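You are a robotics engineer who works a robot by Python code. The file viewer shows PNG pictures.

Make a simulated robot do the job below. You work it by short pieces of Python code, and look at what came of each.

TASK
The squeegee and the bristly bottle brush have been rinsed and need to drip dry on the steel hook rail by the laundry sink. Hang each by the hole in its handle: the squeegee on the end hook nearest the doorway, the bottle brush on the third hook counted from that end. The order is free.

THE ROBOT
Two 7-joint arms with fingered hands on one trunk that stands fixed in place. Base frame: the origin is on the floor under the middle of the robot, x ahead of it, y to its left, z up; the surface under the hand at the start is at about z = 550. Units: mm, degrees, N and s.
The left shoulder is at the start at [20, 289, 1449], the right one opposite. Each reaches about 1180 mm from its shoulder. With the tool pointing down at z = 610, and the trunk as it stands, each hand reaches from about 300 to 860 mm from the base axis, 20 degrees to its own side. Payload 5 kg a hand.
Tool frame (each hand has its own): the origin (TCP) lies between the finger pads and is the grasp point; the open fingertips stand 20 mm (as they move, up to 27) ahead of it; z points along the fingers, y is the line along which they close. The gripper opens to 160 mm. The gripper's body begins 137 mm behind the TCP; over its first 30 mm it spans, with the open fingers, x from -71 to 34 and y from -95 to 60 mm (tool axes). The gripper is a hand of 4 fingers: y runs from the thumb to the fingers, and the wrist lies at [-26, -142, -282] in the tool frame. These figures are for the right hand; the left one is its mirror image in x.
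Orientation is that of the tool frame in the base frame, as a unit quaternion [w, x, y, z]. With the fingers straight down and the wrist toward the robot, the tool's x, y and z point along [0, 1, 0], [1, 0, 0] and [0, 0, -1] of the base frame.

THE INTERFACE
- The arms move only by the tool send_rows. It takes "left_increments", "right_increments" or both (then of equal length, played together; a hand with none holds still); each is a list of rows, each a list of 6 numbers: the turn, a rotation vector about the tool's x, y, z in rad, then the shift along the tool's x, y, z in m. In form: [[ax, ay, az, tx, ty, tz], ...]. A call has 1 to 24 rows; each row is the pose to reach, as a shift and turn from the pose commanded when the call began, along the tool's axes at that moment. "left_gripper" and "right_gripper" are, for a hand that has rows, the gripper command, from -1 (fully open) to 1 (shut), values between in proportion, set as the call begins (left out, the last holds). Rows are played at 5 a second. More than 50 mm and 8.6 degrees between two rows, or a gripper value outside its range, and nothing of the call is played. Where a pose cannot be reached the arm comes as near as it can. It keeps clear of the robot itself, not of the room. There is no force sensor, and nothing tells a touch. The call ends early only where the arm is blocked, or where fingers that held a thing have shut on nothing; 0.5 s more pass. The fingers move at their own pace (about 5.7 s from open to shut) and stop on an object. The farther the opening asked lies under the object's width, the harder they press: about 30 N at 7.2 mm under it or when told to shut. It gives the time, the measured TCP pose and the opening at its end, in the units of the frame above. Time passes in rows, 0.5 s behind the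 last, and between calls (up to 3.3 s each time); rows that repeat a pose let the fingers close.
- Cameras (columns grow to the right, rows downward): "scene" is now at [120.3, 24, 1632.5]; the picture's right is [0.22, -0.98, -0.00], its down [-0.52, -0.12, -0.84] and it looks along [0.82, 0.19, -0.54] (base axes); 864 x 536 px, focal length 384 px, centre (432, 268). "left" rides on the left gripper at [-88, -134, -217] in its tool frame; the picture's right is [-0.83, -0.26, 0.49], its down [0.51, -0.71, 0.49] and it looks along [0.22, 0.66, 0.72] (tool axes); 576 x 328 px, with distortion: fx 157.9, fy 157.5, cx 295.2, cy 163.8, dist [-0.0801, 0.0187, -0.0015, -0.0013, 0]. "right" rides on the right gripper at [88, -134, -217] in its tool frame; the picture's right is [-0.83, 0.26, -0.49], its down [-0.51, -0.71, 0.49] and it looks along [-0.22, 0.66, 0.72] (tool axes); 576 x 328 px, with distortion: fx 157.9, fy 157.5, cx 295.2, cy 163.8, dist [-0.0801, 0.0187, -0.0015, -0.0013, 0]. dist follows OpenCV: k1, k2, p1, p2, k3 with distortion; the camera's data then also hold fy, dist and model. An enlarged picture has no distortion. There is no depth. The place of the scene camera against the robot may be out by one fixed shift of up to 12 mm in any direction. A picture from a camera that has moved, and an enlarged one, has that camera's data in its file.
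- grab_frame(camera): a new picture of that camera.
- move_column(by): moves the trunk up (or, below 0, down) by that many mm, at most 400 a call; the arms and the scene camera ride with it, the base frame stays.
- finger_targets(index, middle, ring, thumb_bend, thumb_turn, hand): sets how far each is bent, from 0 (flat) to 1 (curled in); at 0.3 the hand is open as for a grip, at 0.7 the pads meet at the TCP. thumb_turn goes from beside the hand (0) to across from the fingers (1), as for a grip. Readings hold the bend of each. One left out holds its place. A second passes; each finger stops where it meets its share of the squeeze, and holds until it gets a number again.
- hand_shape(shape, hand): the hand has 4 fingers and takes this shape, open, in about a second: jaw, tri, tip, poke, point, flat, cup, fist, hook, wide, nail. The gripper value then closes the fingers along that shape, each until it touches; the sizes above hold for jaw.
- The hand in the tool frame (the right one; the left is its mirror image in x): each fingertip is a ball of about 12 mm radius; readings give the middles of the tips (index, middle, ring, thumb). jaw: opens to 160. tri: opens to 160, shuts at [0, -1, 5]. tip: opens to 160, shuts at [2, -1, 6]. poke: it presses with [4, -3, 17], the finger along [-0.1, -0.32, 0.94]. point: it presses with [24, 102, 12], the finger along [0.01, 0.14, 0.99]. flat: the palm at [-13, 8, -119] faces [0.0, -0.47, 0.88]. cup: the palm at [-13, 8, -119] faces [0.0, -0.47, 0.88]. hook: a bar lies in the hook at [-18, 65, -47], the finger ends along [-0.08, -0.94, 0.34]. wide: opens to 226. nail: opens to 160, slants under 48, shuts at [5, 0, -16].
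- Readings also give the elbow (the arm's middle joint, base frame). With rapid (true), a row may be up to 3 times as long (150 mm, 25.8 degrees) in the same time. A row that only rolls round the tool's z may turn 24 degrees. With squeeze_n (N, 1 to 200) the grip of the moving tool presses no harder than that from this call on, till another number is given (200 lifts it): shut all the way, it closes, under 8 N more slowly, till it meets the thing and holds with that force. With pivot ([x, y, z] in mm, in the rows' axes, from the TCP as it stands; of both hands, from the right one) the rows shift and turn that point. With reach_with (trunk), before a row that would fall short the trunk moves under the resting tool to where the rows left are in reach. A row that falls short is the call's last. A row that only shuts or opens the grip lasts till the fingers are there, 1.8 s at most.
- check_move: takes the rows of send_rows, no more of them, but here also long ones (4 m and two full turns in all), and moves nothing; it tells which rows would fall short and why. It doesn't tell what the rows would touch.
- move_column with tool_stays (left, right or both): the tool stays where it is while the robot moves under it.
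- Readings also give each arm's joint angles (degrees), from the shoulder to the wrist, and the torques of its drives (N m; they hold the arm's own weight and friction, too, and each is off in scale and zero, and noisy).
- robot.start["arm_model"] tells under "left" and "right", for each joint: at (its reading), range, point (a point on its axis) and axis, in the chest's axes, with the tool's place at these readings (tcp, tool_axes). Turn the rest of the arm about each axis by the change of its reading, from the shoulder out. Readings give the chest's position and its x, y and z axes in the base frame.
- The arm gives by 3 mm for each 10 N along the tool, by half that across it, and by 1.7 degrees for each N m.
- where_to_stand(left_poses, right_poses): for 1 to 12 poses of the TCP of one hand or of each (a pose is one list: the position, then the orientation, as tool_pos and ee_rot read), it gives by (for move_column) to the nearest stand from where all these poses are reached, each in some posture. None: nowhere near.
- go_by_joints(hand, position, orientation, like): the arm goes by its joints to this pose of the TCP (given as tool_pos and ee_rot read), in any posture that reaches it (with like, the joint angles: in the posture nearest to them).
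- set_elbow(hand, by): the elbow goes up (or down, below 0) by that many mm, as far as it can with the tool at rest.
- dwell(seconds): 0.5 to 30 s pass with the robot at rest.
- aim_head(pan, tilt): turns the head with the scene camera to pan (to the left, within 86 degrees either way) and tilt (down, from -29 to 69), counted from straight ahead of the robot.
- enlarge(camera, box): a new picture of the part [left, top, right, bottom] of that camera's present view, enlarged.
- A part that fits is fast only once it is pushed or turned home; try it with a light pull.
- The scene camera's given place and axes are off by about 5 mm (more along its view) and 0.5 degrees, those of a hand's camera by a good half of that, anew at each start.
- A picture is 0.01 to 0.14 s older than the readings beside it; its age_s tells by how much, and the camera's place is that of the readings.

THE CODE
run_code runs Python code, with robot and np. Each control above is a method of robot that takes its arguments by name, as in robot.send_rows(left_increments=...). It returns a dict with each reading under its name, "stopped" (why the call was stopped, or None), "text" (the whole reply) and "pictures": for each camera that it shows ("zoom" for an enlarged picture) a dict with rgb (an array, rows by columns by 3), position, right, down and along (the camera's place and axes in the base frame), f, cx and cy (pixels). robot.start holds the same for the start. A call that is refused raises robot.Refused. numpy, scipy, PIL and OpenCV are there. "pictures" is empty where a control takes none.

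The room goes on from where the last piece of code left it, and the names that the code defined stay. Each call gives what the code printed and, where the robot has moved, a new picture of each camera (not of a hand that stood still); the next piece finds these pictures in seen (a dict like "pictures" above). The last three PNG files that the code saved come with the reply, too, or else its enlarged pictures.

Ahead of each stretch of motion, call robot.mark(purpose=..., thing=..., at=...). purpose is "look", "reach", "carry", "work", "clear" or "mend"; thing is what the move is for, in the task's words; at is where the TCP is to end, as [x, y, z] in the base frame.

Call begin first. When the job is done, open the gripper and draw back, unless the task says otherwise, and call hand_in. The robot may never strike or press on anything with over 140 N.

Request:
begin()

```text
The code runs in /workdir/runs/start0.
time_s: 0.0
left_tool_pos: [533.1, 279.0, 1513.5]
left_ee_rot: [-0.001, 0.707, 0.707, -0.001]
left_gripper_width: 159.7
left_shape: jaw
left_bend: [0.3, 0.3, 0.3, 0.3, 0.97]
left_fingertips: [[-10.5, 91.3, 5.0], [19.5, 92.2, 5.9], [48.1, 92.2, 0.0], [-0.1, -93.8, 3.1]]
left_joint angles: [166.4, 50.4, 49.9, 118.2, 108.0, 72.4, -123.6]
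left_joint torques: [23.14, -15.15, 17.17, -16.95, -2.55, -2.3, 0.68]
left_elbow: [113.3, 617.0, 1740.6]
right_tool_pos: [757.3, -339.1, 1566.2]
right_ee_rot: [-0.001, 0.707, 0.707, -0.001]
right_gripper_width: 159.4
right_shape: jaw
right_bend: [0.3, 0.3, 0.3, 0.3, 0.97]
right_fingertips: [[11.5, 91.1, 4.8], [-18.5, 92.4, 5.8], [-47.4, 92.7, -0.2], [0.0, -92.8, 2.8]]
right_joint angles: [161.9, 7.6, -0.4, 77.5, -5.4, -47.0, -2.8]
right_joint torques: [38.26, -4.34, 4.58, -24.09, -0.06, 4.07, -0.02]
right_elbow: [190.2, -351.1, 1859.2]
trunk travel left (down, up): [-451.0, 239.0]
chest position: [8.6, 0.5, 1448.5]
chest axes: [[1.0, 0.0002, -0.0062], [-0.0002, 1.0, -0.0007], [0.0062, 0.0007, 1.0]]
head pan, tilt: [12.8, 32.2]
at 0 s; pictures: scene, right, left
```

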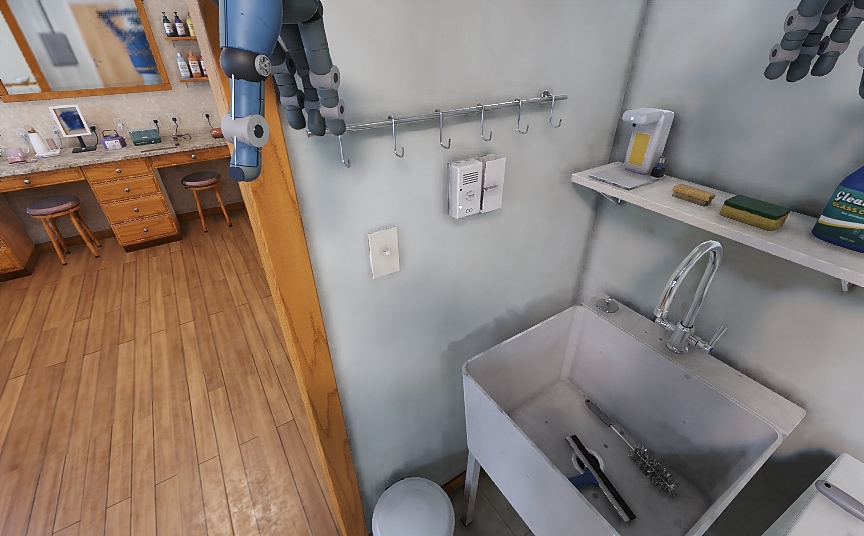

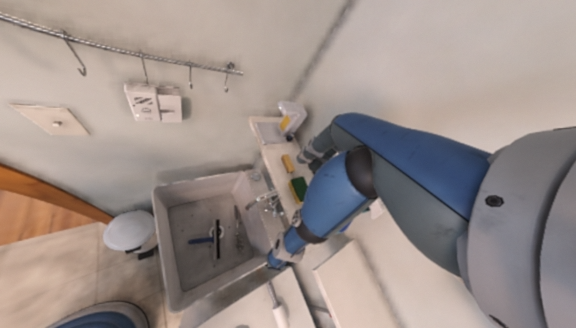

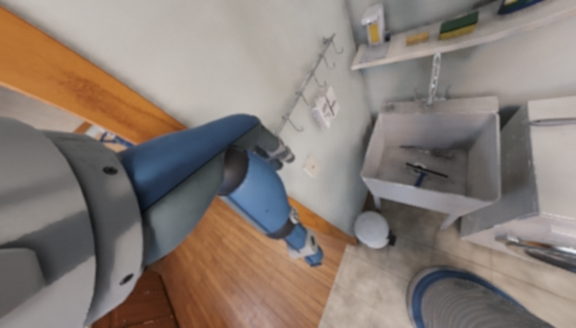

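```python
import json
from PIL import Image
s=robot.start
print(s.keys())
for k,v in s['pictures'].items():
    print(k,{a:(b if a!='rgb' else b.shape) for a,b in v.items()})
print(json.dumps(s['arm_model']))
def save(p,name):
    Image.fromarray(np.asarray(p['rgb']).astype('uint8')).save(name)
def zoom(cam,box,name=None):
    r=robot.enlarge(camera=cam,box=box)
    p=r['pictures']['zoom']
    if name: save(p,name)
    return p
z1=zoom('scene',[540,380,720,536],'z1.png')
z2=zoom('scene',[290,70,590,200],'z2.png')
z3=zoom('right',[170,190,270,280],'z3.png')
for z in (z1,z2,z3): print({a:(b if a!='rgb' else b.shape) for a,b in z.items()})
```

```text
dict_keys(['stopped', 'text', 'time_s', 'left_tool_pos', 'left_ee_rot', 'left_gripper_width', 'left_shape', 'left_bend', 'left_fingertips', 'left_joint angles', 'left_joint torques', 'left_elbow', 'right_tool_pos', 'right_ee_rot', 'right_gripper_width', 'right_shape', 'right_bend', 'right_fingertips', 'right_joint angles', 'right_joint torques', 'right_elbow', 'trunk travel left (down, up)', 'chest position', 'chest axes', 'head pan, tilt', 'pictures', 'arm_model'])
scene {'position': array([ 120.3,   24. , 1632.5]), 'right': array([ 2.211e-01, -9.752e-01, -6.000e-04]), 'down': array([-0.5243, -0.1183, -0.8432]), 'along': array([ 0.8223,  0.1868, -0.5375]), 'f': 383.6, 'cx': 432.0, 'cy': 268.0, 'age_s': 0.033, 'rgb': (536, 864, 3)}
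right {'position': array([ 625.6, -250.8, 1784.3]), 'right': array([ 0.2596, -0.834 ,  0.4868]), 'down': array([-0.7095, -0.5068, -0.4897]), 'along': array([ 0.6551, -0.2183, -0.7233]), 'f': 157.9, 'cx': 295.2, 'cy': 163.8, 'fy': 157.5, 'dist': array([-0.0801,  0.0187, -0.0015, -0.0013,  0.    ]), 'model': 'radial', 'age_s': 0.037, 'rgb': (328, 576, 3)}
left {'position': array([ 399.7,  191.4, 1731. ]), 'right': array([-0.2586, -0.8343, -0.4867]), 'down': array([-0.7096,  0.506 , -0.4904]), 'along': array([ 0.6554,  0.2186, -0.7229]), 'f': 157.9, 'cx': 295.2, 'cy': 163.8, 'fy': 157.5, 'dist': array([-0.0801,  0.0187, -0.0015, -0.0013,  0.    ]), 'model': 'radial', 'age_s': 0.027, 'rgb': (328, 576, 3)}
{"left": {"at": [166.42, 50.42, 49.95, 118.22, 107.96, 72.44, -123.57], "range": [[-66.0, 170.0], [-23.0, 147.0], [-147.0, 147.0], [2.0, 144.0], [-164.0, 164.0], [-115.0, 115.0], [-172.0, 172.0]], "point": [[11.1, 207.2, 1.2], [11.1, 288.0, 1.2], [30.6, 391.3, 84.5], [102.6, 615.5, 293.7], [199.1, 526.1, 330.5], [368.0, 303.2, 353.6], [401.6, 303.2, 310.1]], "axis": [[0.0, -1.0, -0.0007], [-0.9735, -0.0002, 0.2287], [-0.1458, -0.7702, -0.6209], [0.6317, 0.4106, -0.6576], [-0.602, 0.7942, -0.0824], [0.6594, 0.5527, 0.5096], [-0.6109, -0.001, 0.7917]], "slides": [false, false, false, false, false, false, false], "tcp": [513.7, 277.1, 73.3], "tool_axes": [[-0.0004, 1.0, 0.001], [0.9999, 0.0004, 0.0114], [0.0114, 0.001, -0.9999]]}, "right": {"at": [161.93, 7.57, -0.37, 77.51, -5.43, -47.01, -2.75], "range": [[-66.0, 170.0], [-23.0, 147.0], [-147.0, 147.0], [2.0, 144.0], [-164.0, 164.0], [-115.0, 115.0], [-172.0, 172.0]], "point": [[11.1, -209.3, 0.8], [11.1, -290.1, 0.8], [51.5, -307.9, 127.5], [179.0, -349.6, 412.4], [313.5, -358.6, 434.3], [592.8, -368.3, 407.9], [626.4, -368.3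, 364.4]], "axis": [[0.0, -1.0, -0.0007], [0.9526, 0.0002, -0.3043], [0.3017, -0.1324, 0.9442], [0.0462, 0.9912, 0.1243], [0.995, -0.0346, -0.0938], [-0.0376, -0.9988, -0.0303], [0.6106, 0.001, -0.7919]], "slides": [false, false, false, false, false, false, false], "tcp": [738.3, -341.6, 127.6], "tool_axes": [[-0.0004, 1.0, 0.001], [0.9999, 0.0004, 0.0111], [0.0111, 0.001, -0.9999]]}}
{'position': array([ 120.3,   24. , 1632.5]), 'right': array([ 2.211e-01, -9.752e-01, -6.000e-04]), 'down': array([-0.5243, -0.1183, -0.8432]), 'along': array([ 0.8223,  0.1868, -0.5375]), 'f': 1317.8, 'cx': -248.3, 'cy': -384.8, 'age_s': 0.033, 'rgb': (536, 864, 3)}
{'position': array([ 120.3,   24. , 1632.5]), 'right': array([ 2.211e-01, -9.752e-01, -6.000e-04]), 'down': array([-0.5243, -0.1183, -0.8432]), 'along': array([ 0.8223,  0.1868, -0.5375]), 'f': 1104.6, 'cx': 409.0, 'cy': 651.0, 'age_s': 0.033, 'rgb': (536, 864, 3)}
{'position': array([ 625.6, -250.8, 1784.3]), 'right': array([ 0.2596, -0.834 ,  0.4868]), 'down': array([-0.7095, -0.5068, -0.4897]), 'along': array([ 0.6551, -0.2183, -0.7233]), 'f': 516.2, 'cx': 549.7, 'cy': -86.5, 'age_s': 0.037, 'rgb': (326, 576, 3)}
at 0 s; pictures: z1.png, z2.png, z3.png
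```

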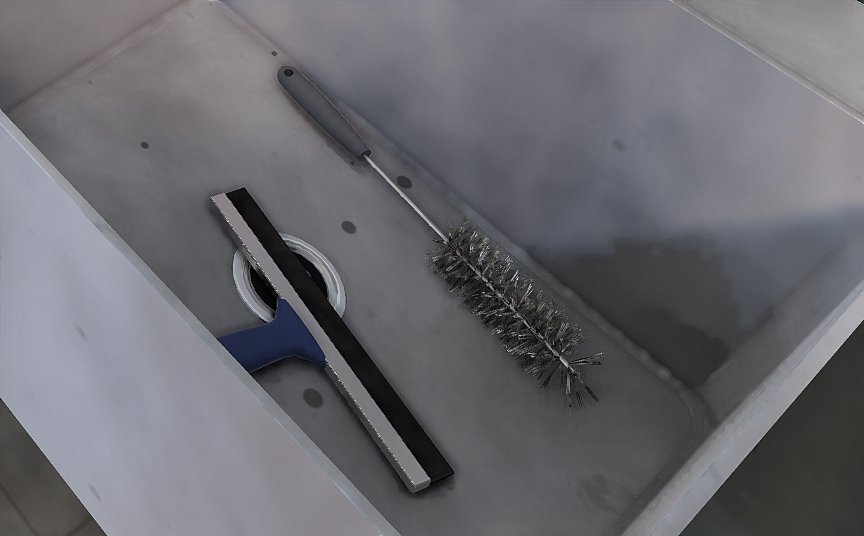

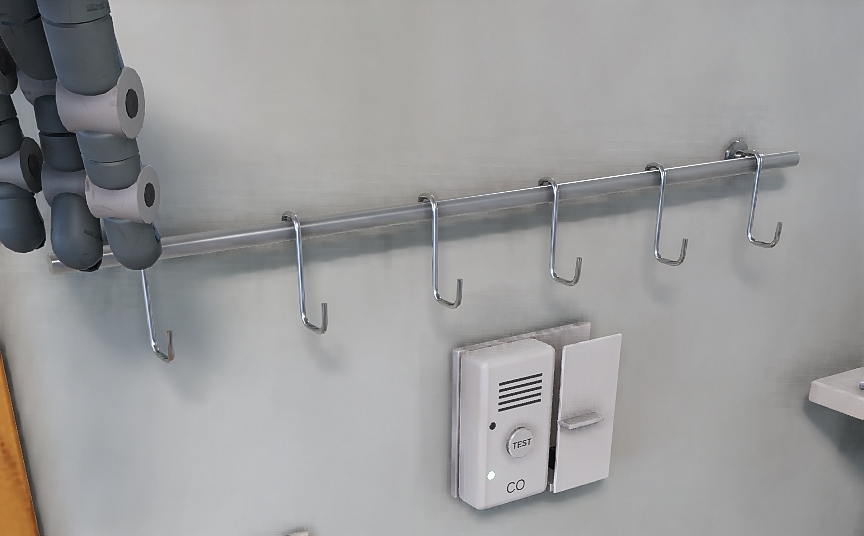

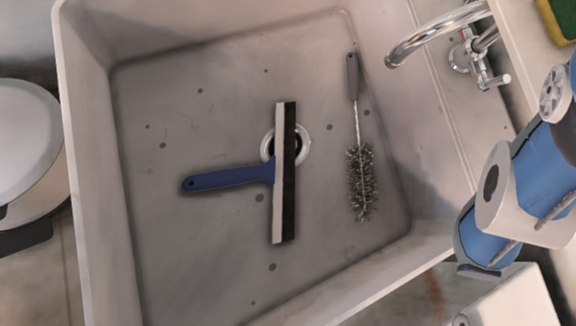

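```python
za=zoom('right',[180,205,260,265],'z1.png')
zb=zoom('left',[390,135,470,195],'z2.png')
zc=zoom('scene',[560,385,660,455],'z3.png')
for z in (za,zb,zc): print({a:(b if a!='rgb' else b.shape) for a,b in z.items()})
```

```text
{'position': array([ 625.6, -250.8, 1784.3]), 'right': array([ 0.2596, -0.834 ,  0.4868]), 'down': array([-0.7095, -0.5068, -0.4897]), 'along': array([ 0.6551, -0.2183, -0.7233]), 'f': 769.3, 'cx': 673.8, 'cy': -203.5, 'age_s': 0.037, 'rgb': (326, 576, 3)}
{'position': array([ 399.7,  191.4, 1731. ]), 'right': array([-0.2586, -0.8343, -0.4867]), 'down': array([-0.7096,  0.506 , -0.4904]), 'along': array([ 0.6554,  0.2186, -0.7229]), 'f': 787.1, 'cx': -431.1, 'cy': 154.4, 'age_s': 0.027, 'rgb': (326, 576, 3)}
{'position': array([ 120.3,   24. , 1632.5]), 'right': array([ 2.211e-01, -9.752e-01, -6.000e-04]), 'down': array([-0.5243, -0.1183, -0.8432]), 'along': array([ 0.8223,  0.1868, -0.5375]), 'f': 2936.9, 'cx': -931.0, 'cy': -895.9, 'age_s': 0.033, 'rgb': (536, 864, 3)}
at 0 s; pictures: z1.png, z2.png, z3.png
```

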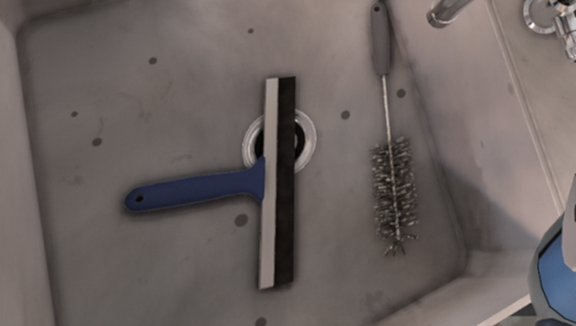

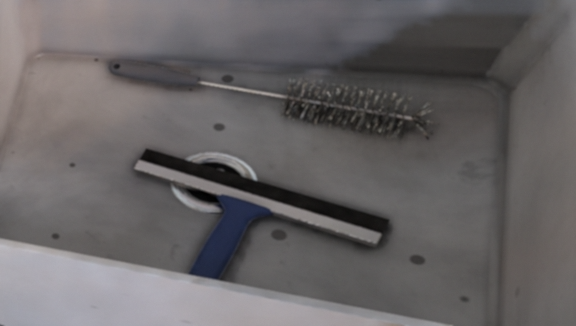

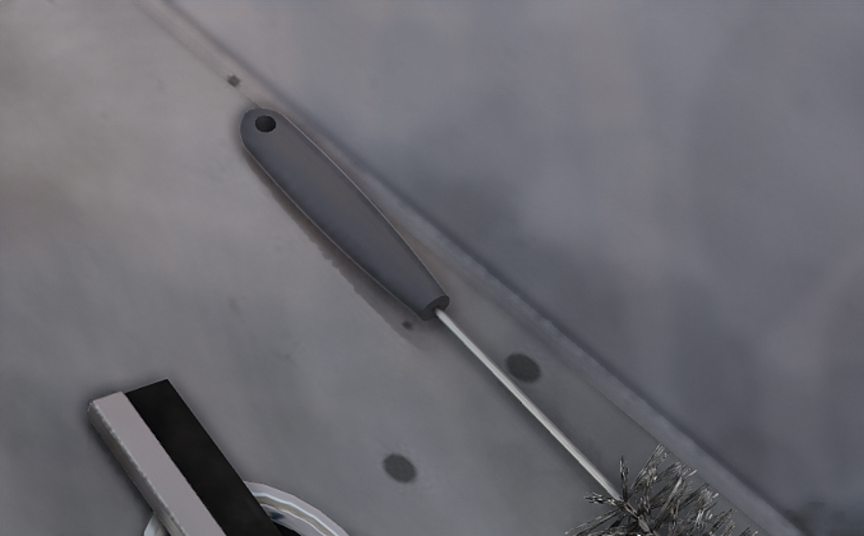

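```python
import cv2
np.set_printoptions(precision=1,suppress=True,linewidth=160)
def ray(p,u,v):
    if 'dist' in p and p.get('dist') is not None:
        K=np.array([[p['f'],0,p['cx']],[0,p.get('fy',p['f']),p['cy']],[0,0,1]])
        x,y=cv2.undistortPointsIter(np.array([[[u,v]]],float),K,np.array(p['dist']),None,None,(cv2.TERM_CRITERIA_COUNT|cv2.TERM_CRITERIA_EPS,100,1e-9))[0,0]
    else:
        x=(u-p['cx'])/p['f'];y=(v-p['cy'])/p['f']
    d=x*np.array(p['right'])+y*np.array(p['down'])+np.array(p['along'])
    return np.array(p['position'],float),d/np.linalg.norm(d)
def tri(*obs):
    A=np.zeros((3,3));b=np.zeros(3);R=[]
    for p,u,v in obs:
        o,d=ray(p,u,v);M=np.eye(3)-np.outer(d,d);A+=M;b+=M@o;R.append((o,M))
    X=np.linalg.solve(A,b)
    return X,np.array([np.linalg.norm(M@(X-o)) for o,M in R])
def proj(p,X):
    X=np.atleast_2d(np.array(X,float))-np.array(p['position'])
    x=X@np.array(p['right']);y=X@np.array(p['down']);z=X@np.array(p['along'])
    x=x/z;y=y/z
    if p.get('dist') is not None:
        k1,k2,p1,p2,k3=p['dist'];r2=x*x+y*y;c=1+k1*r2+k2*r2*r2+k3*r2**3
        x,y=x*c+2*p1*x*y+p2*(r2+2*x*x),y*c+p1*(r2+2*y*y)+2*p2*x*y
    return np.stack([p['f']*x+p['cx'],p.get('fy',p['f'])*y+p['cy']],1)
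def onz(p,u,v,z):
    o,d=ray(p,u,v);return o+d*(z-o[2])/d[2]
print('brush hole',tri((za,377.5,7.5),(zb,116.5,66.5),(zc,265.5,123.5)))
print('brush neck',tri((za,384,74),(zb,199,83),(zc,438,311)))
print('spot1',tri((za,401,93),(zb,227,78.5),(zc,523,367.5)))
print('spot2',tri((za,345.5,115),(zb,219,127),(zc,399.5,468)))
print('spot3',tri((za,241,220),(zb,279,235),(z1,313,398)))
print('spot4',tri((za,153,61),(zb,72.5,164.5),(z1,144.5,145)))
print('sq blade corner1',tri((za,296,76),(zb,146,149),(zc,168,379)))
print('sq blade corner2',tri((za,293,283),(zb,390,220),(z1,454,473)))
print('brush tip',tri((za,398,238),(zb,415,119),(z1,574,372)))
h1=zoom('scene',[325,120,465,175],'z1.png')
h2=zoom('right',[0,0,170,100],'z2.png')
h3=zoom('left',[265,30,365,140],'z3.png')
```

```text
brush hole (array([1039.2, -291.2,  581.4]), array([1.7, 6.4, 4.8]))
brush neck (array([ 957.9, -346.9,  582.3]), array([2.1, 7.3, 5.7]))
spot1 (array([ 949.9, -381.8,  567.8]), array([1.3, 6.4, 5.3]))
spot2 (array([ 894.4, -327.3,  566.5]), array([1.1, 6. , 5.1]))
spot3 (array([ 739.1, -278. ,  564.6]), array([0.6, 5.6, 5.5]))
spot4 (array([ 836.8, -112.9,  730.3]), array([13.3, 25. , 25.5]))
sq blade corner1 (array([ 912.6, -242.1,  568.9]), array([1.2, 6.2, 5.2]))
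sq blade corner2 (array([ 699.8, -369.8,  573.9]), array([0.7, 6.3, 5.8]))
brush tip (array([ 780.2, -461.8,  603.2]), array([0.7, 6.7, 6.9]))
at 0 s; pictures: z1.png, z2.png, z3.png
```

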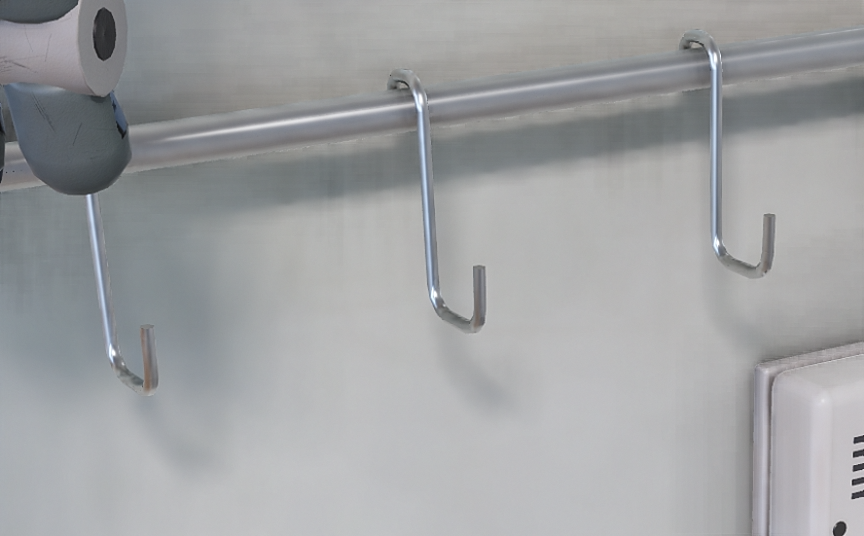

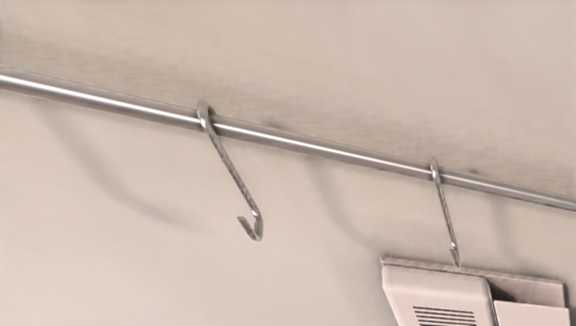

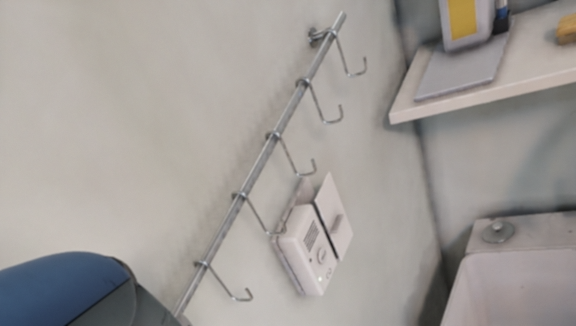

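```python
g1=zoom('scene',[385,100,465,165],'z1.png')
g2=zoom('right',[45,20,105,85],'z2.png')
g3=zoom('left',[275,85,325,140],'z3.png')
for z in (g1,g2,g3): print({a:(b if a!='rgb' else b.shape) for a,b in z.items()})
```

```text
{'position': array([ 120.3,   24. , 1632.5]), 'right': array([ 0.2, -1. , -0. ]), 'down': array([-0.5, -0.1, -0.8]), 'along': array([ 0.8,  0.2, -0.5]), 'f': 3162.8, 'cx': 489.7, 'cy': 1385.4, 'age_s': 0.033, 'rgb': (536, 864, 3)}
{'position': array([ 625.6, -250.8, 1784.3]), 'right': array([ 0.3, -0.8,  0.5]), 'down': array([-0.7, -0.5, -0.5]), 'along': array([ 0.7, -0.2, -0.7]), 'f': 719.0, 'cx': 1360.0, 'cy': 706.0, 'age_s': 0.037, 'rgb': (326, 576, 3)}
{'position': array([ 399.7,  191.4, 1731. ]), 'right': array([-0.3, -0.8, -0.5]), 'down': array([-0.7,  0.5, -0.5]), 'along': array([ 0.7,  0.2, -0.7]), 'f': 908.8, 'cx': 259.3, 'cy': 463.6, 'age_s': 0.027, 'rgb': (326, 576, 3)}
at 0 s; pictures: z1.png, z2.png, z3.png
```

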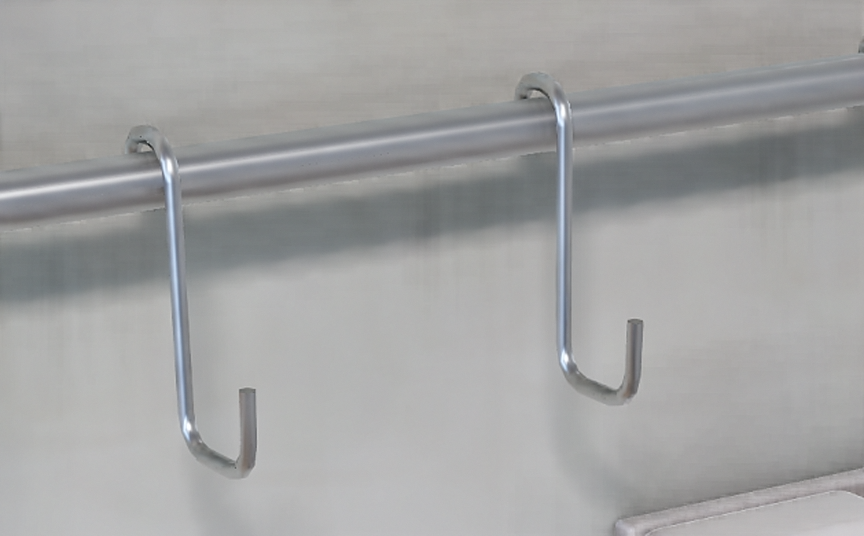

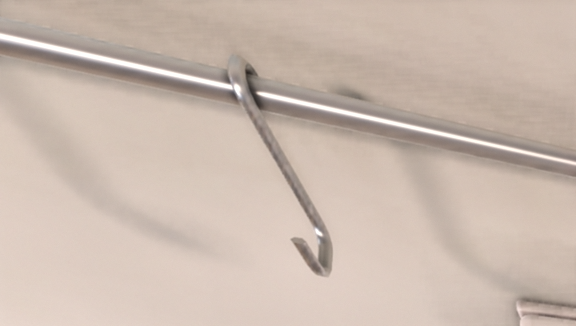

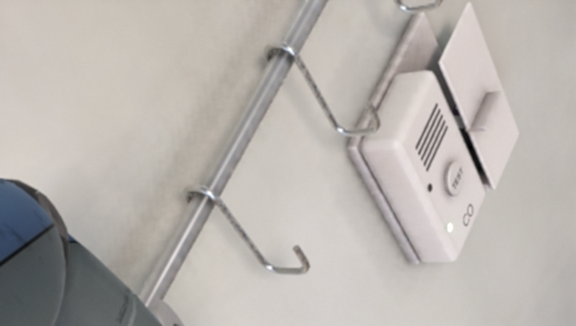

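```python
S0=s['pictures']
print('h3 tip',tri((g1,635,321),(g2,296,239),(g3,371,107)))
print('h3 top',tri((g1,535,74),(g2,235,54),(g3,275,46)))
print('h3 backbend',tri((g1,566,368),(g2,323,238),(g3,340,131)))
print('h3 frontbend',tri((g1,625,398),(g2,325,272),(g3,378,128)))
print('h2 tip',tri((g1,247,390),(g3,296,247)))
print('h2 back',tri((g1,190,436),(g3,270,268)))
print('h2 front',tri((g1,242,470),(g3,305,269)))
print('h6 tip',tri((z2,780,222),(h3,364.5,57)))
print('h5 tip',tri((z2,685.5,239),(h3,340,104)))
print('h4 tip',tri((z2,579.5,258),(h3,313,159)))
print('rail end',tri((z2,798,158),(h3,345,13),(S0['right'],243,73.5)))
k1=zoom('scene',[440,230,864,536],'z1.png')
k2=zoom('right',[130,140,330,328],'z2.png')
k3=zoom('left',[340,40,540,240],'z3.png')
```

```text
h3 tip (array([ 842.3,  152.3, 1447.2]), array([4.1, 2.4, 5. ]))
h3 top (array([ 871.3,  180.4, 1493.3]), array([5.1, 3.1, 6.3]))
h3 backbend (array([ 862. ,  171.5, 1430.8]), array([4.2, 2.1, 3.3]))
h3 frontbend (array([ 846.4,  154.3, 1429.7]), array([3.7, 2.2, 4.2]))
h2 tip (array([ 760.3,  220.5, 1453.4]), array([0.7, 0.7]))
h2 back (array([ 777.7,  239. , 1437.9]), array([0.8, 0.8]))
h2 front (array([ 764.7,  223.5, 1435.3]), array([0.8, 0.8]))
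h6 tip (array([1025. ,  -51.8, 1457. ]), array([3.3, 3.3]))
h5 tip (array([ 960.4,   15. , 1456.3]), array([2., 2.]))
h4 tip (array([ 891.7,   83.1, 1455.8]), array([1.5, 1.5]))
rail end (array([1109.3,  -69.5, 1487.5]), array([5.1, 6.3, 2.8]))
at 0 s; pictures: z1.png, z2.png, z3.png
```

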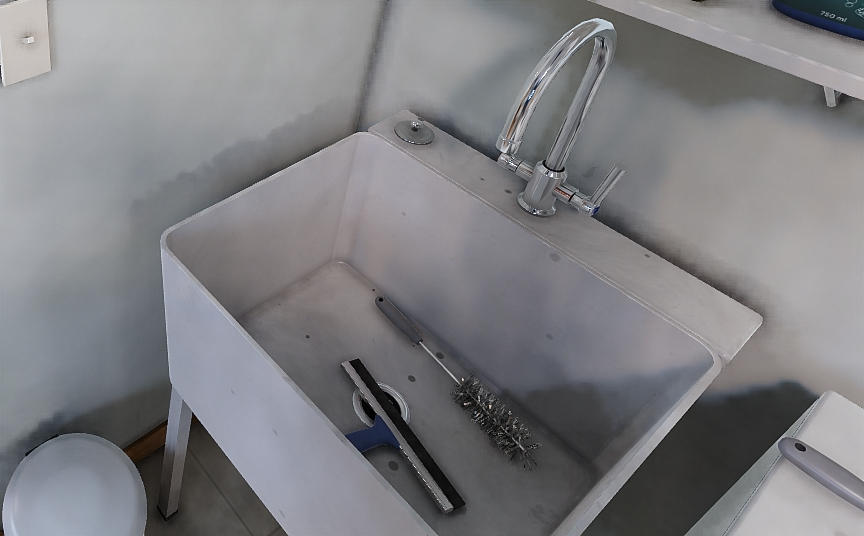

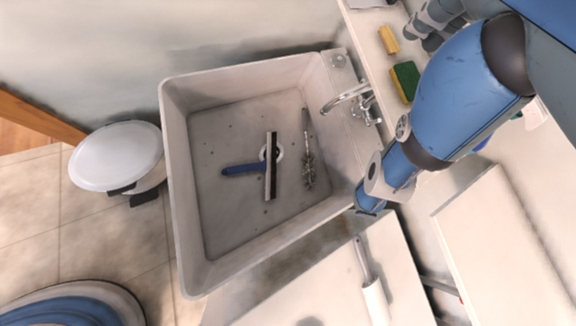

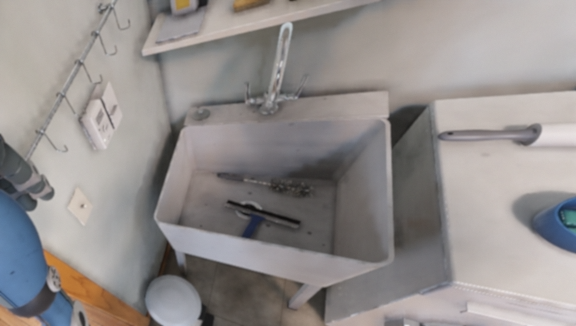

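```python
print('rim front-left',tri((k1,164,238),(k2,161,82),(k3,156,219)))
print('rim back-left',tri((k1,363,132),(k2,316,53),(k3,184,127)))
print('rim back-right',tri((k1,720,362),(k3,388,121)))
print('rim front-right',tri((k2,188,298),(k3,390,264)))
print('deck back-left',tri((k1,408,110),(k2,344,47),(k3,188,107)))
print('deck back-right',tri((k1,762,318),(k3,388,92)))
print('floor back-left',tri((k1,340,261),(k2,298,88),(k3,193,169)))
print('spout',tri((k1,507,150),(k2,324,111)))
print('tap top',tri((k1,595,22),(k3,287,24)))
print('tap base',tri((k1,538,205),(k3,268,109)))
print('plug',tri((k1,414,132),(k2,338,61),(k3,202,114)))
print('shelf corner',tri((S0['scene'],572,176),(k3,143,52),(S0['right'],250,119)))
print('switch',tri((k1,28,38),(k3,80,206)))
print('sq hole',onz(za,139,198.5,578),'sq end',onz(za,125,201,575),'sq neck',onz(za,245,180,578),'sq head',onz(za,263,180,578),onz(za,294,180,572))
m1=zoom('right',[185,228,225,252],'z1.png')
m2=zoom('right',[225,198,255,228],'z2.png')
m3=zoom('scene',[555,425,645,530],'z3.png')
```

```text
rim front-left (array([833.4, 100.7, 875.1]), array([2.2, 1.2, 1.8]))
rim back-left (array([1151.3, -213.6,  883.3]), array([2.2, 1.9, 1.4]))
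rim back-right (array([ 763.3, -583.5,  890.1]), array([6.9, 6.9]))
rim front-right (array([ 458.9, -270.9,  870.1]), array([3.2, 3.2]))
deck back-left (array([1246.7, -298.7,  877.4]), array([5.1, 1.9, 5.1]))
deck back-right (array([ 842.5, -664.8,  893.6]), array([7.7, 7.7]))
floor back-left (array([1117.8, -220.7,  593.2]), array([3.6, 6.1, 9.4]))
spout (array([ 888. , -327.3, 1078. ]), array([1.1, 1.1]))
tap top (array([ 960.5, -398.8, 1233. ]), array([1.8, 1.8]))
tap base (array([1014.8, -455.8,  884.2]), array([6., 6.]))
plug (array([1165.4, -302.1,  884.6]), array([4.6, 3.1, 5. ]))
shelf corner (array([1174.4, -126.3, 1280.7]), array([9.5, 5.4, 7. ]))
switch (array([ 808.3,  282.9, 1210.5]), array([0.9, 0.9]))
sq hole [ 720.7 -162.3  578. ] sq end [ 713.8 -150.5  575. ] sq neck [ 778.2 -256.7  578. ] sq head [ 785.6 -276.   578. ] [ 799.5 -310.2  572. ]
at 0 s; pictures: z1.png, z2.png, z3.png
```

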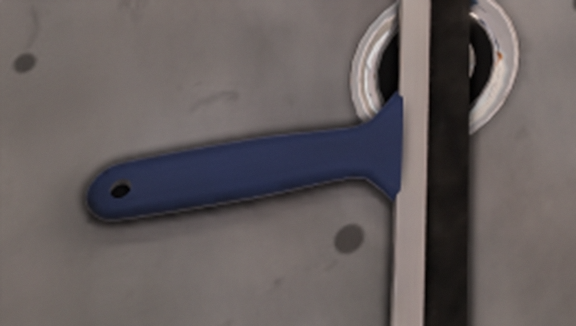

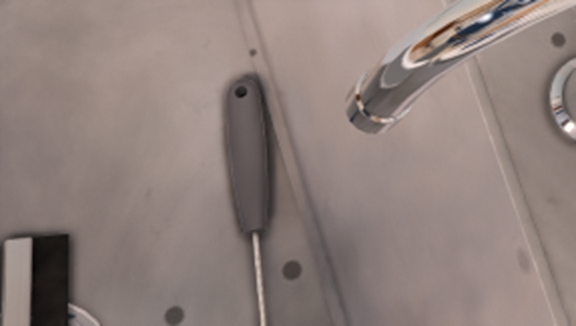

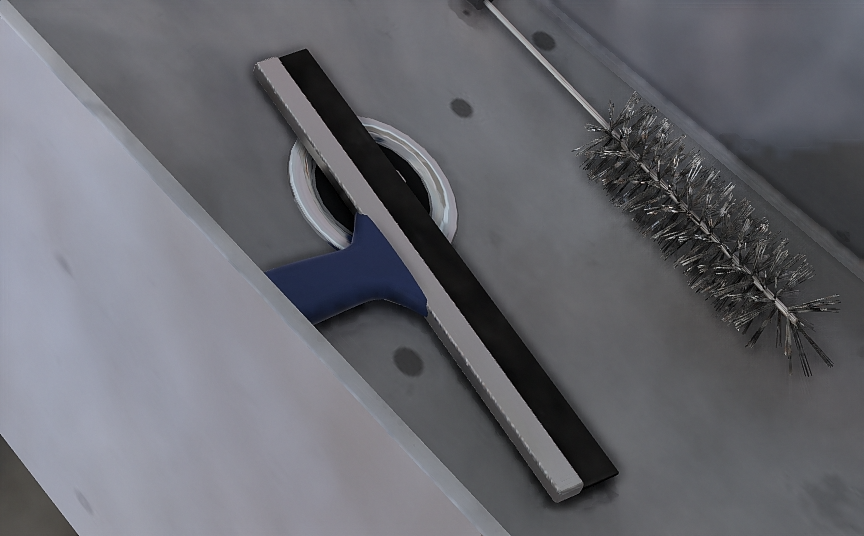

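```python
from PIL import ImageDraw
from scipy.spatial.transform import Rotation as Rot
from scipy.optimize import least_squares, minimize
def zoom_at(cam,full,X,k=6):
    u,v=proj(full,X)[0]
    H,W=full['rgb'].shape[:2]
    w,h=W/k/2,H/k/2
    if not(0<=u<W and 0<=v<H): return None
    u=min(max(u,w),W-w);v=min(max(v,h),H-h)
    return zoom(cam,[int(round(u-w)),int(round(v-h)),int(round(u+w)),int(round(v+h))])
def crop(p,uv,r=40,sc=4,label=''):
    im=Image.fromarray(np.asarray(p['rgb']).astype('uint8'))
    u,v=int(round(uv[0])),int(round(uv[1]))
    c=im.crop((u-r,v-r,u+r,v+r)).resize((2*r*sc,2*r*sc),Image.BICUBIC)
    d=ImageDraw.Draw(c)
    st=20 if r>25 else 10
    if r>90: st=50
    for x in range((u-r)//st*st+st,u+r,st):
        d.line([((x-u+r)*sc,0),((x-u+r)*sc,6)],fill='yellow');d.text(((x-u+r)*sc+2,6),str(x),fill='yellow')
    for y in range((v-r)//st*st+st,v+r,st):
        d.line([(0,(y-v+r)*sc),(6,(y-v+r)*sc)],fill='yellow');d.text((8,(y-v+r)*sc-4),str(y),fill='yellow')
    x,y=(uv[0]-u+r)*sc,(uv[1]-v+r)*sc
    d.ellipse([x-1.5,y-1.5,x+1.5,y+1.5],fill='red')
    d.text((30,2*r*sc-14),label,fill='cyan')
    return c
def montage(ims,nc,name):
    w,h=ims[0].size;nr=(len(ims)+nc-1)//nc
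    M=Image.new('RGB',(w*nc,h*nr))
    for i,c in enumerate(ims): M.paste(c,(i%nc*w,i//nc*h))
    M.save(name)
def blob(p,uv,r=25,sig=2.0):
    g=cv2.GaussianBlur(np.asarray(p['rgb']).astype('float32').mean(2),(0,0),sig)
    bg=cv2.medianBlur(np.asarray(p['rgb']).astype('uint8'),61).astype('float32').mean(2)
    D=bg-g
    u,v=int(uv[0]),int(uv[1]);u0,v0=max(u-r,0),max(v-r,0)
    sub=D[v0:v+r,u0:u+r]
    yy,xx=np.mgrid[:sub.shape[0],:sub.shape[1]]
    wgt=np.exp(-((xx+u0-u)**2+(yy+v0-v)**2)/(2*(r*0.7)**2))
    j,i=np.unravel_index(np.argmax(sub*wgt),sub.shape)
    m=(D>sub[j,i]*0.5).astype('uint8')
    n,lab=cv2.connectedComponents(m)
    ys,xs=np.nonzero(lab==lab[j+v0,i+u0])
    return np.array([xs.mean()+0.5,ys.mean()+0.5])
F={'spot1':[949.9,-381.8,567.8],'spot2':[894.4,-327.3,566.5],'spot3':[739.1,-278,564.6],'spot4':onz(za,250.5,31,566),'bhole':[1039.2,-291.2,581.4],
   'plug':[1165.4,-302.1,895],'h3tip':[842.3,152.3,1447.2],'h4tip':[907,82,1447],'h5tip':[977,12,1447],'h6tip':[1045,-55,1447],'shelf':[1174.4,-126.3,1280.7],'switch':[812,285,1205]}
Z0={};ims=[]
for k,X in F.items():
    for cam in('scene','right','left'):
        p=zoom_at(cam,S0[cam],X);Z0[k,cam]=p
        uv=proj(p,X)[0]
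        if k.startswith('spot') or k=='bhole':
            uv=blob(p,uv,r=25 if cam=='scene' else 12,sig=2 if cam=='scene' else 1);print(k,cam,uv)
        ims.append(crop(p,uv,r=50 if cam=='scene' else 25,sc=3 if cam=='scene' else 6,label=k+' '+cam+' %.1f %.1f'%tuple(uv)))
montage(ims[:12],3,'z1.png');montage(ims[12:24],3,'z2.png');montage(ims[24:],3,'z3.png')
```

```text
spot1 scene [437.1 260. ]
spot1 right [299.1 155.3]
spot1 left [275.5 169. ]
spot2 scene [442.8 260.1]
spot2 right [300.5 154.5]
spot2 left [278.8 168.2]
spot3 scene [446.2 295.9]
spot3 right [298.  158.5]
spot3 left [276.4 163.6]
spot4 scene [434.4 266.6]
spot4 right [297.5 155.5]
spot4 left [276.  166.1]
bhole scene [432.  259.4]
bhole right [306.6 161.6]
bhole left [276.5 173. ]
at 0 s; pictures: z1.png, z2.png, z3.png
```

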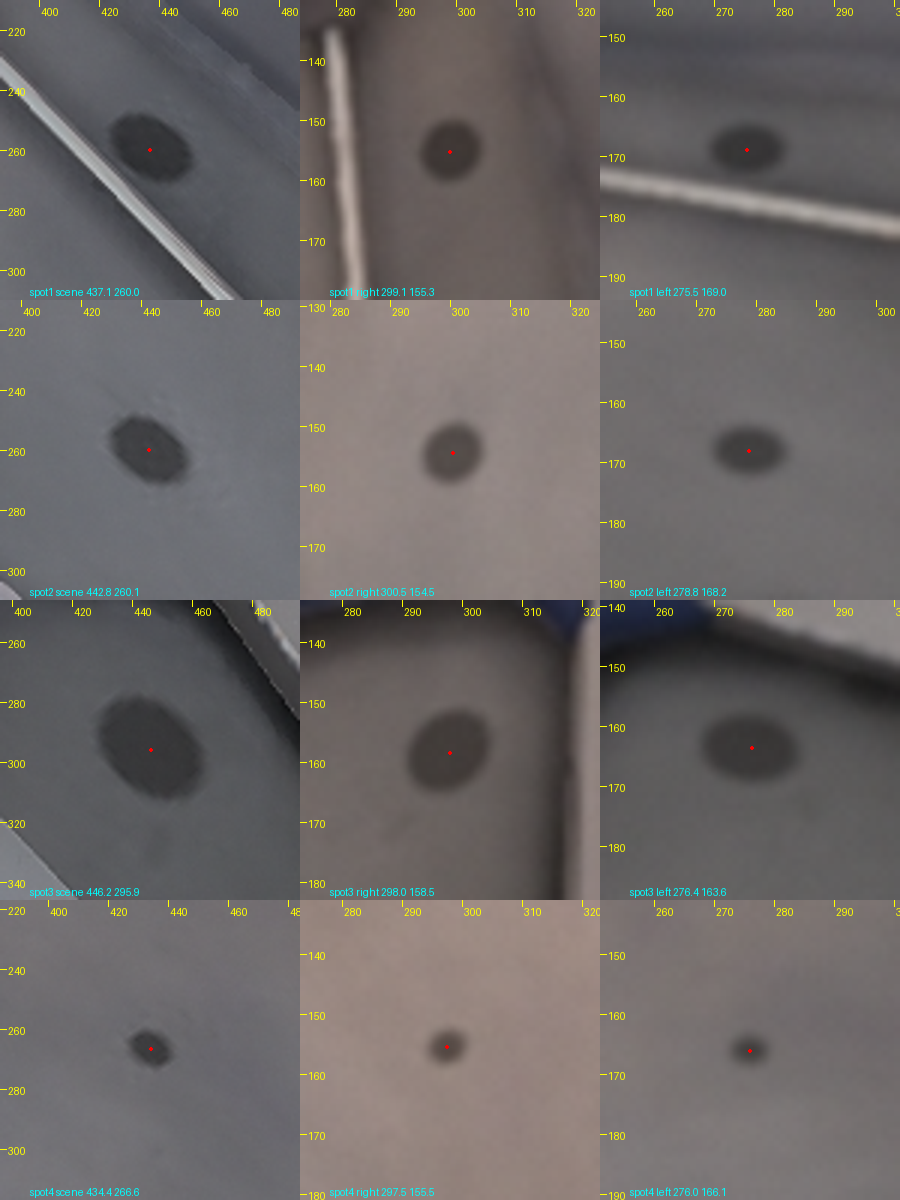

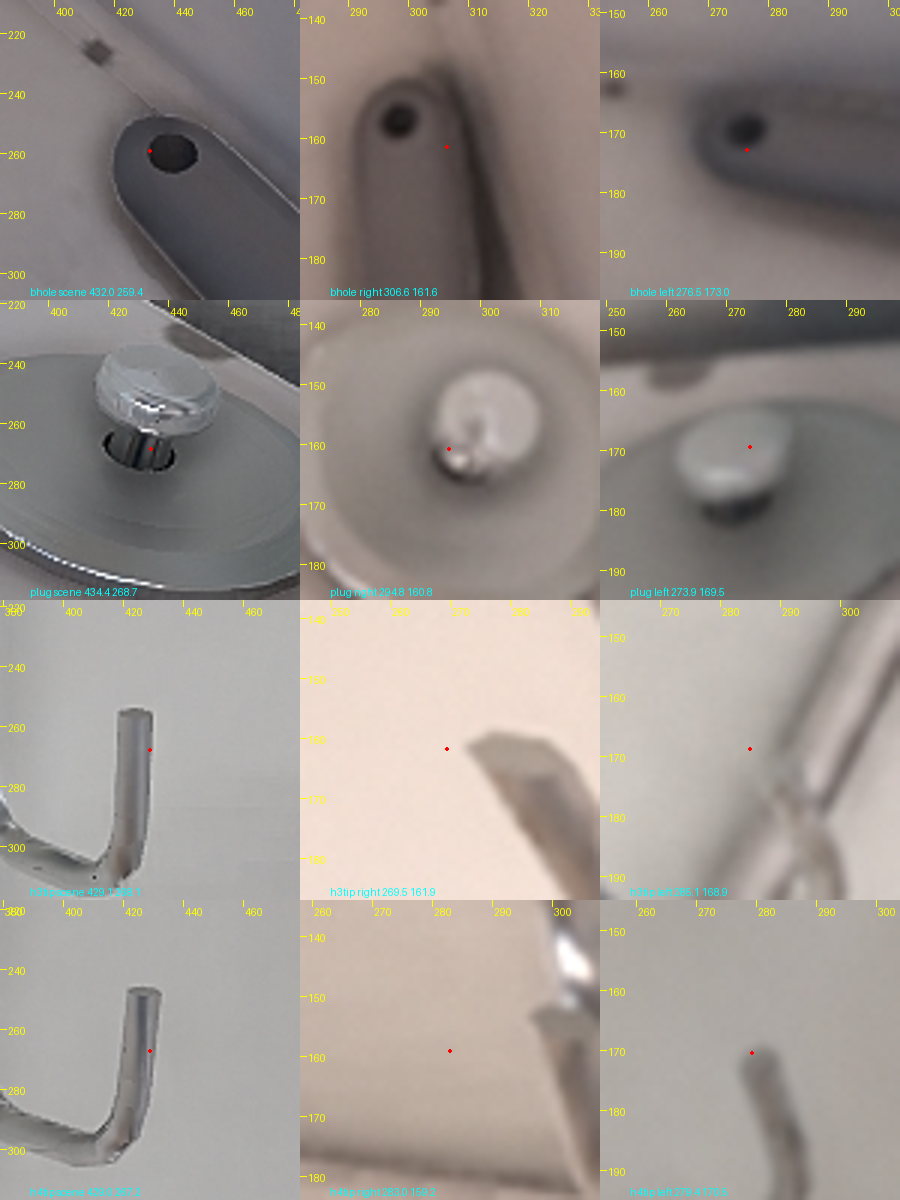

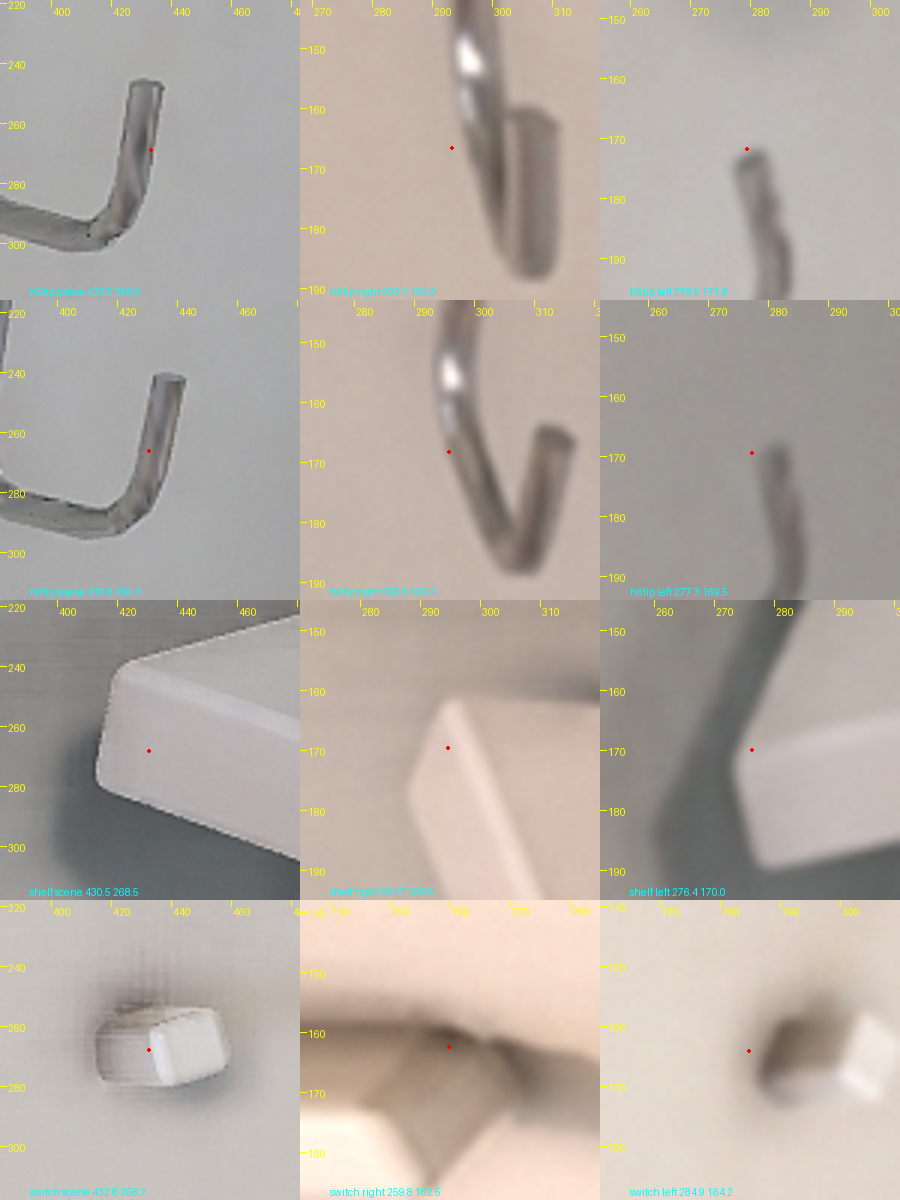

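```python
CAL={c:np.zeros(6) for c in('scene','right','left')};CAL['shift']=np.zeros(3)
def cor(p,cal=None):
    cal=cal or CAL
    c=cal[p['cam']]
    R=np.stack([p['right'],p['down'],p['along']],1).astype(float)
    U,_,Vt=np.linalg.svd(R);R=U@Vt
    q=dict(p);q['position']=np.array(p['position'])+R@c[:3]+(cal['shift'] if p['cam']=='scene' else 0)
    R2=R@Rot.from_rotvec(np.radians(c[3:])).as_matrix()
    q['right'],q['down'],q['along']=R2.T
    return q
def zoom(cam,box,name=None):
    r=robot.enlarge(camera=cam,box=[int(b) for b in box])
    p=dict(r['pictures']['zoom']);p['cam']=cam
    if name: save(p,name)
    return p
for (k,c),p in Z0.items(): p['cam']=c
for c in S0: S0[c]['cam']=c
for p in(z1,z2,zc,h1,g1,k1,m3): p['cam']='scene'
for p in(z3,za,h2,g2,k2,m1,m2): p['cam']='right'
for p in(zb,h3,g3,k3): p['cam']='left'
OBS=[]
def ob(k,p,u,v,sig=1.0): OBS.append((k,{a:b for a,b in p.items() if a!='rgb'},np.array([u,v],float),sig))
D={'spot1':[(437.1,260),(299.1,155.3),(275.5,169)],'spot2':[(442.8,260.1),(300.5,154.5),(278.8,168.2)],'spot3':[(446.2,295.9),(298,158.5),(276.4,163.6)],'spot4':[(434.4,266.6),(297.5,155.5),(276,166.1)],
'bhole':[(439.7,260),(298.5,157),(276.4,169.6)],'plug':[(436.5,247),(301.5,155.5),(271.3,169.8)],'h3tip':[(424,255),(280,162.5),(290,171)],'h4tip':[(427,247.3),(301.5,154),(280.5,170.7)],'h5tip':[(432,246.3),(307,161.3),(280,173)],'h6tip':[(437.3,241.3),(312.6,165.6),(281.3,168.5)],'shelf':[(422,240),(295.5,162),(274.3,171.5)]}
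for k,l in D.items():
    for c,uv in zip(('scene','right','left'),l): ob(k,Z0[k,c],*uv,sig=2 if k in('plug','shelf') else 0.7)
KNOWN={}
def bundle(verbose=True,extra=None):
    keys=sorted({o[0] for o in OBS})
    X0=np.array([KNOWN[k][0] if k in KNOWN else tri(*[(cor(p),*uv) for kk,p,uv,_ in OBS if kk==k])[0] for k in keys])
    def un(x): return {'scene':x[:6],'right':x[6:12],'left':x[12:18],'shift':x[18:21]},dict(zip(keys,x[21:].reshape(-1,3)))
    def res(x):
        cal,P=un(x)
        r=[(proj(cor(p,cal),P[k])[0]-uv)/sg for k,p,uv,sg in OBS]
        r+=[cal['scene']/[3,3,5,.35,.35,.35],cal['right']/[2,2,3,.2,.2,.2],cal['left']/[2,2,3,.2,.2,.2],cal['shift']/5]
        r+=[(P[k]-KNOWN[k][0])/KNOWN[k][1] for k in keys if k in KNOWN]
        if extra: r+=[np.array(extra(P))]
        return np.concatenate(r)
    o=least_squares(res,np.concatenate([CAL['scene'],CAL['right'],CAL['left'],CAL['shift'],X0.ravel()]),loss='soft_l1',f_scale=2.5)
    cal,P=un(o.x);CAL.update(cal)
    sd=np.sqrt(np.diag(np.linalg.inv(o.jac.T@o.jac)))
    if verbose:
        with np.printoptions(precision=2):
            for c in cal: print(c,cal[c])
        for i,k in enumerate(keys):
            print(k,P[k],'room',room(P[k]),'sd',sd[21+3*i:24+3*i],'res',np.array([np.linalg.norm(proj(cor(p),P[k])[0]-uv) for kk,p,uv,_ in OBS if kk==k]))
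    return P
TH=np.radians(-45.)
def axes():
    return np.array([[np.cos(TH),np.sin(TH),0],[np.sin(TH),-np.cos(TH),0],[0,0,1.]])
def room(X): return np.array(X)@axes().T
def base(X): return np.array(X,float)@axes()
def ex(P):
    return [(P['h%dtip'%i][2]-P['h3tip'][2])/0.3 for i in(4,5,6)]+[(P['spot%d'%i][2]-P['spot1'][2])/0.5 for i in (2,3,4)]
P=bundle(extra=ex)
f1=zoom('scene',[200,0,380,190],'z1.png')
f2=zoom('scene',[740,0,864,110],'z2.png')
```

```text
scene [-0.26 -0.21  4.45 -0.23  0.17  0.6 ]
right [-0.2   1.45  2.24 -0.01 -0.15  0.03]
left [-1.27 -0.5  -3.07 -0.04  0.   -0.18]
shift [ 3.76  1.56 -1.77]
bhole [1037.7 -290.6  577.4] room [ 939.3 -528.3  577.4] sd [6.3 3.8 9.9] res [0.1 0.  0.3]
h3tip [ 843.9  150.9 1445.5] room [ 490.  -703.5 1445.5] sd [3.4 2.1 3. ] res [0.2 0.4 0.3]
h4tip [ 913.9   80.7 1445.4] room [ 589.2 -703.3 1445.4] sd [3.7 2.  3. ] res [0.2 0.3 0.2]
h5tip [ 984.5   10.4 1445.5] room [ 688.7 -703.5 1445.5] sd [4.2 1.9 3. ] res [0.2 0.2 0.1]
h6tip [1053.6  -59.8 1445.6] room [ 787.3 -702.7 1445.6] sd [4.7 2.  3. ] res [0.3 0.2 0.5]
plug [1175.1 -304.1  890.9] room [1046.  -616.   890.9] sd [7.7 3.7 7.7] res [0.3 0.3 0.4]
shelf [1176.  -123.6 1283.5] room [ 918.9 -744.1 1283.5] sd [6.7 2.5 4.3] res [0.4 0.5 0.4]
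spot1 [ 950.  -382.   560.5] room [ 941.8 -401.7  560.5] sd [5.6 4.2 9.7] res [0.1 0.4 0.1]
spot2 [ 894.4 -327.   560.5] room [ 863.6 -401.2  560.5] sd [5.2 3.9 9.7] res [0.2 0.3 0.3]
spot3 [ 738.2 -277.4  560.5] room [ 718.1 -325.8  560.5] sd [4.2 3.6 9.7] res [0.  0.1 0.1]
spot4 [ 941.3 -157.1  560.4] room [ 776.7 -554.5  560.4] sd [5.5 3.1 9.7] res [0.1 0.2 0.1]
at 0 s; pictures: z1.png, z2.png
```

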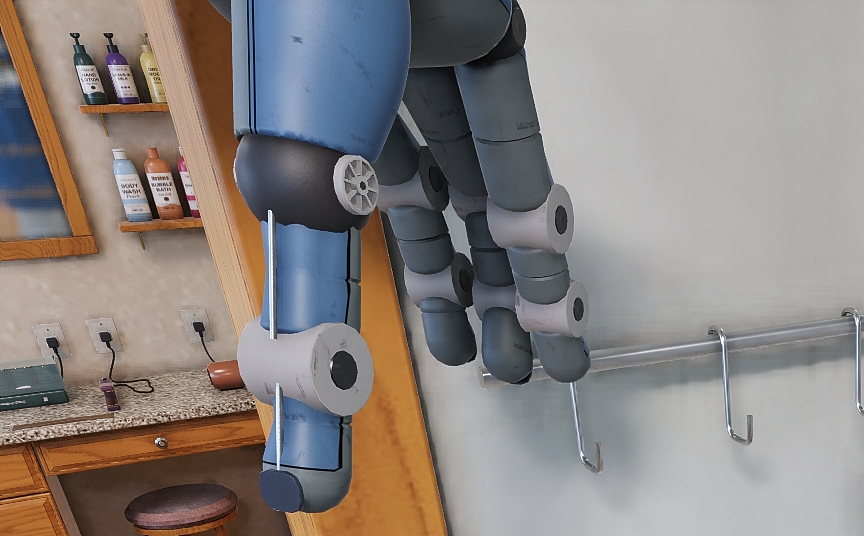

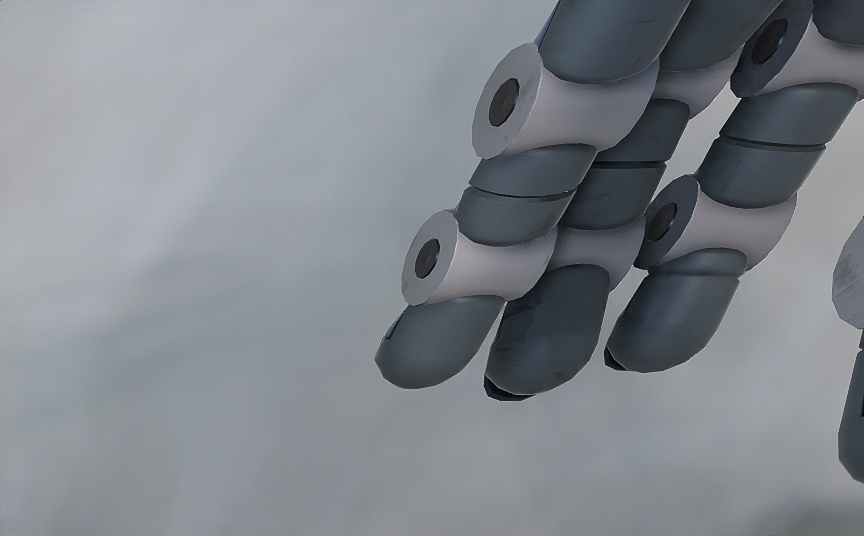

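```python
def rect(p,org,e1,e2,r1,r2,sc,step=10,lab='',grid=True):
    # image: x along e1 over r1, y (down) along e2 over r2 (first->second)
    p=cor(p)
    W=int(abs(r1[1]-r1[0])*sc);H=int(abs(r2[1]-r2[0])*sc)
    s1=r1[0]+(np.arange(W)+.5)/W*(r1[1]-r1[0]);s2=r2[0]+(np.arange(H)+.5)/H*(r2[1]-r2[0])
    X=np.array(org)+s1[None,:,None]*np.array(e1)+s2[:,None,None]*np.array(e2)
    uv=(proj(p,X.reshape(-1,3)).reshape(H,W,2)-0.5).astype('float32')
    im=Image.fromarray(cv2.remap(np.asarray(p['rgb']).astype('uint8'),uv[...,0],uv[...,1],cv2.INTER_CUBIC))
    d=ImageDraw.Draw(im,'RGBA')
    for t in np.arange(np.ceil(min(r1)/step)*step,max(r1),step):
        x=(t-r1[0])/(r1[1]-r1[0])*W;d.line([(x,0),(x,H if grid else 6)],fill=(255,255,0,60));d.text((x+2,2),'%d'%t,fill='yellow')
    for t in np.arange(np.ceil(min(r2)/step)*step,max(r2),step):
        y=(t-r2[0])/(r2[1]-r2[0])*H;d.line([(0,y),(W if grid else 6,y)],fill=(255,255,0,60));d.text((2,y+2),'%d'%t,fill='yellow')
    d.text((40,H-14),lab,fill='cyan')
    return im
EA,EN,EZ=axes()
ims=[]
for k,c in(('h3tip','scene'),('h5tip','scene'),('h6tip','scene'),('h4tip','left')):
    ims.append(rect(Z0[k,c],P[k],EN,EZ,(-65,15),(60,-35),5,lab=k+c))
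montage(ims,2,'z1.png')
ims=[rect(z3,[0,0,560.5],EN,EA,(-680,-110),(1000,500),1.6,step=50,lab='right floor')]
montage(ims,1,'z2.png')
ims=[rect(p,[0,0,560.5],EN,EA,(-580,-380),(1000,890),4,step=20,lab='floor') for p in (m2,zc,Z0['bhole','left'])]
montage(ims,1,'z3.png')
```

```text
at 0 s; pictures: z1.png, z2.png, z3.png
```

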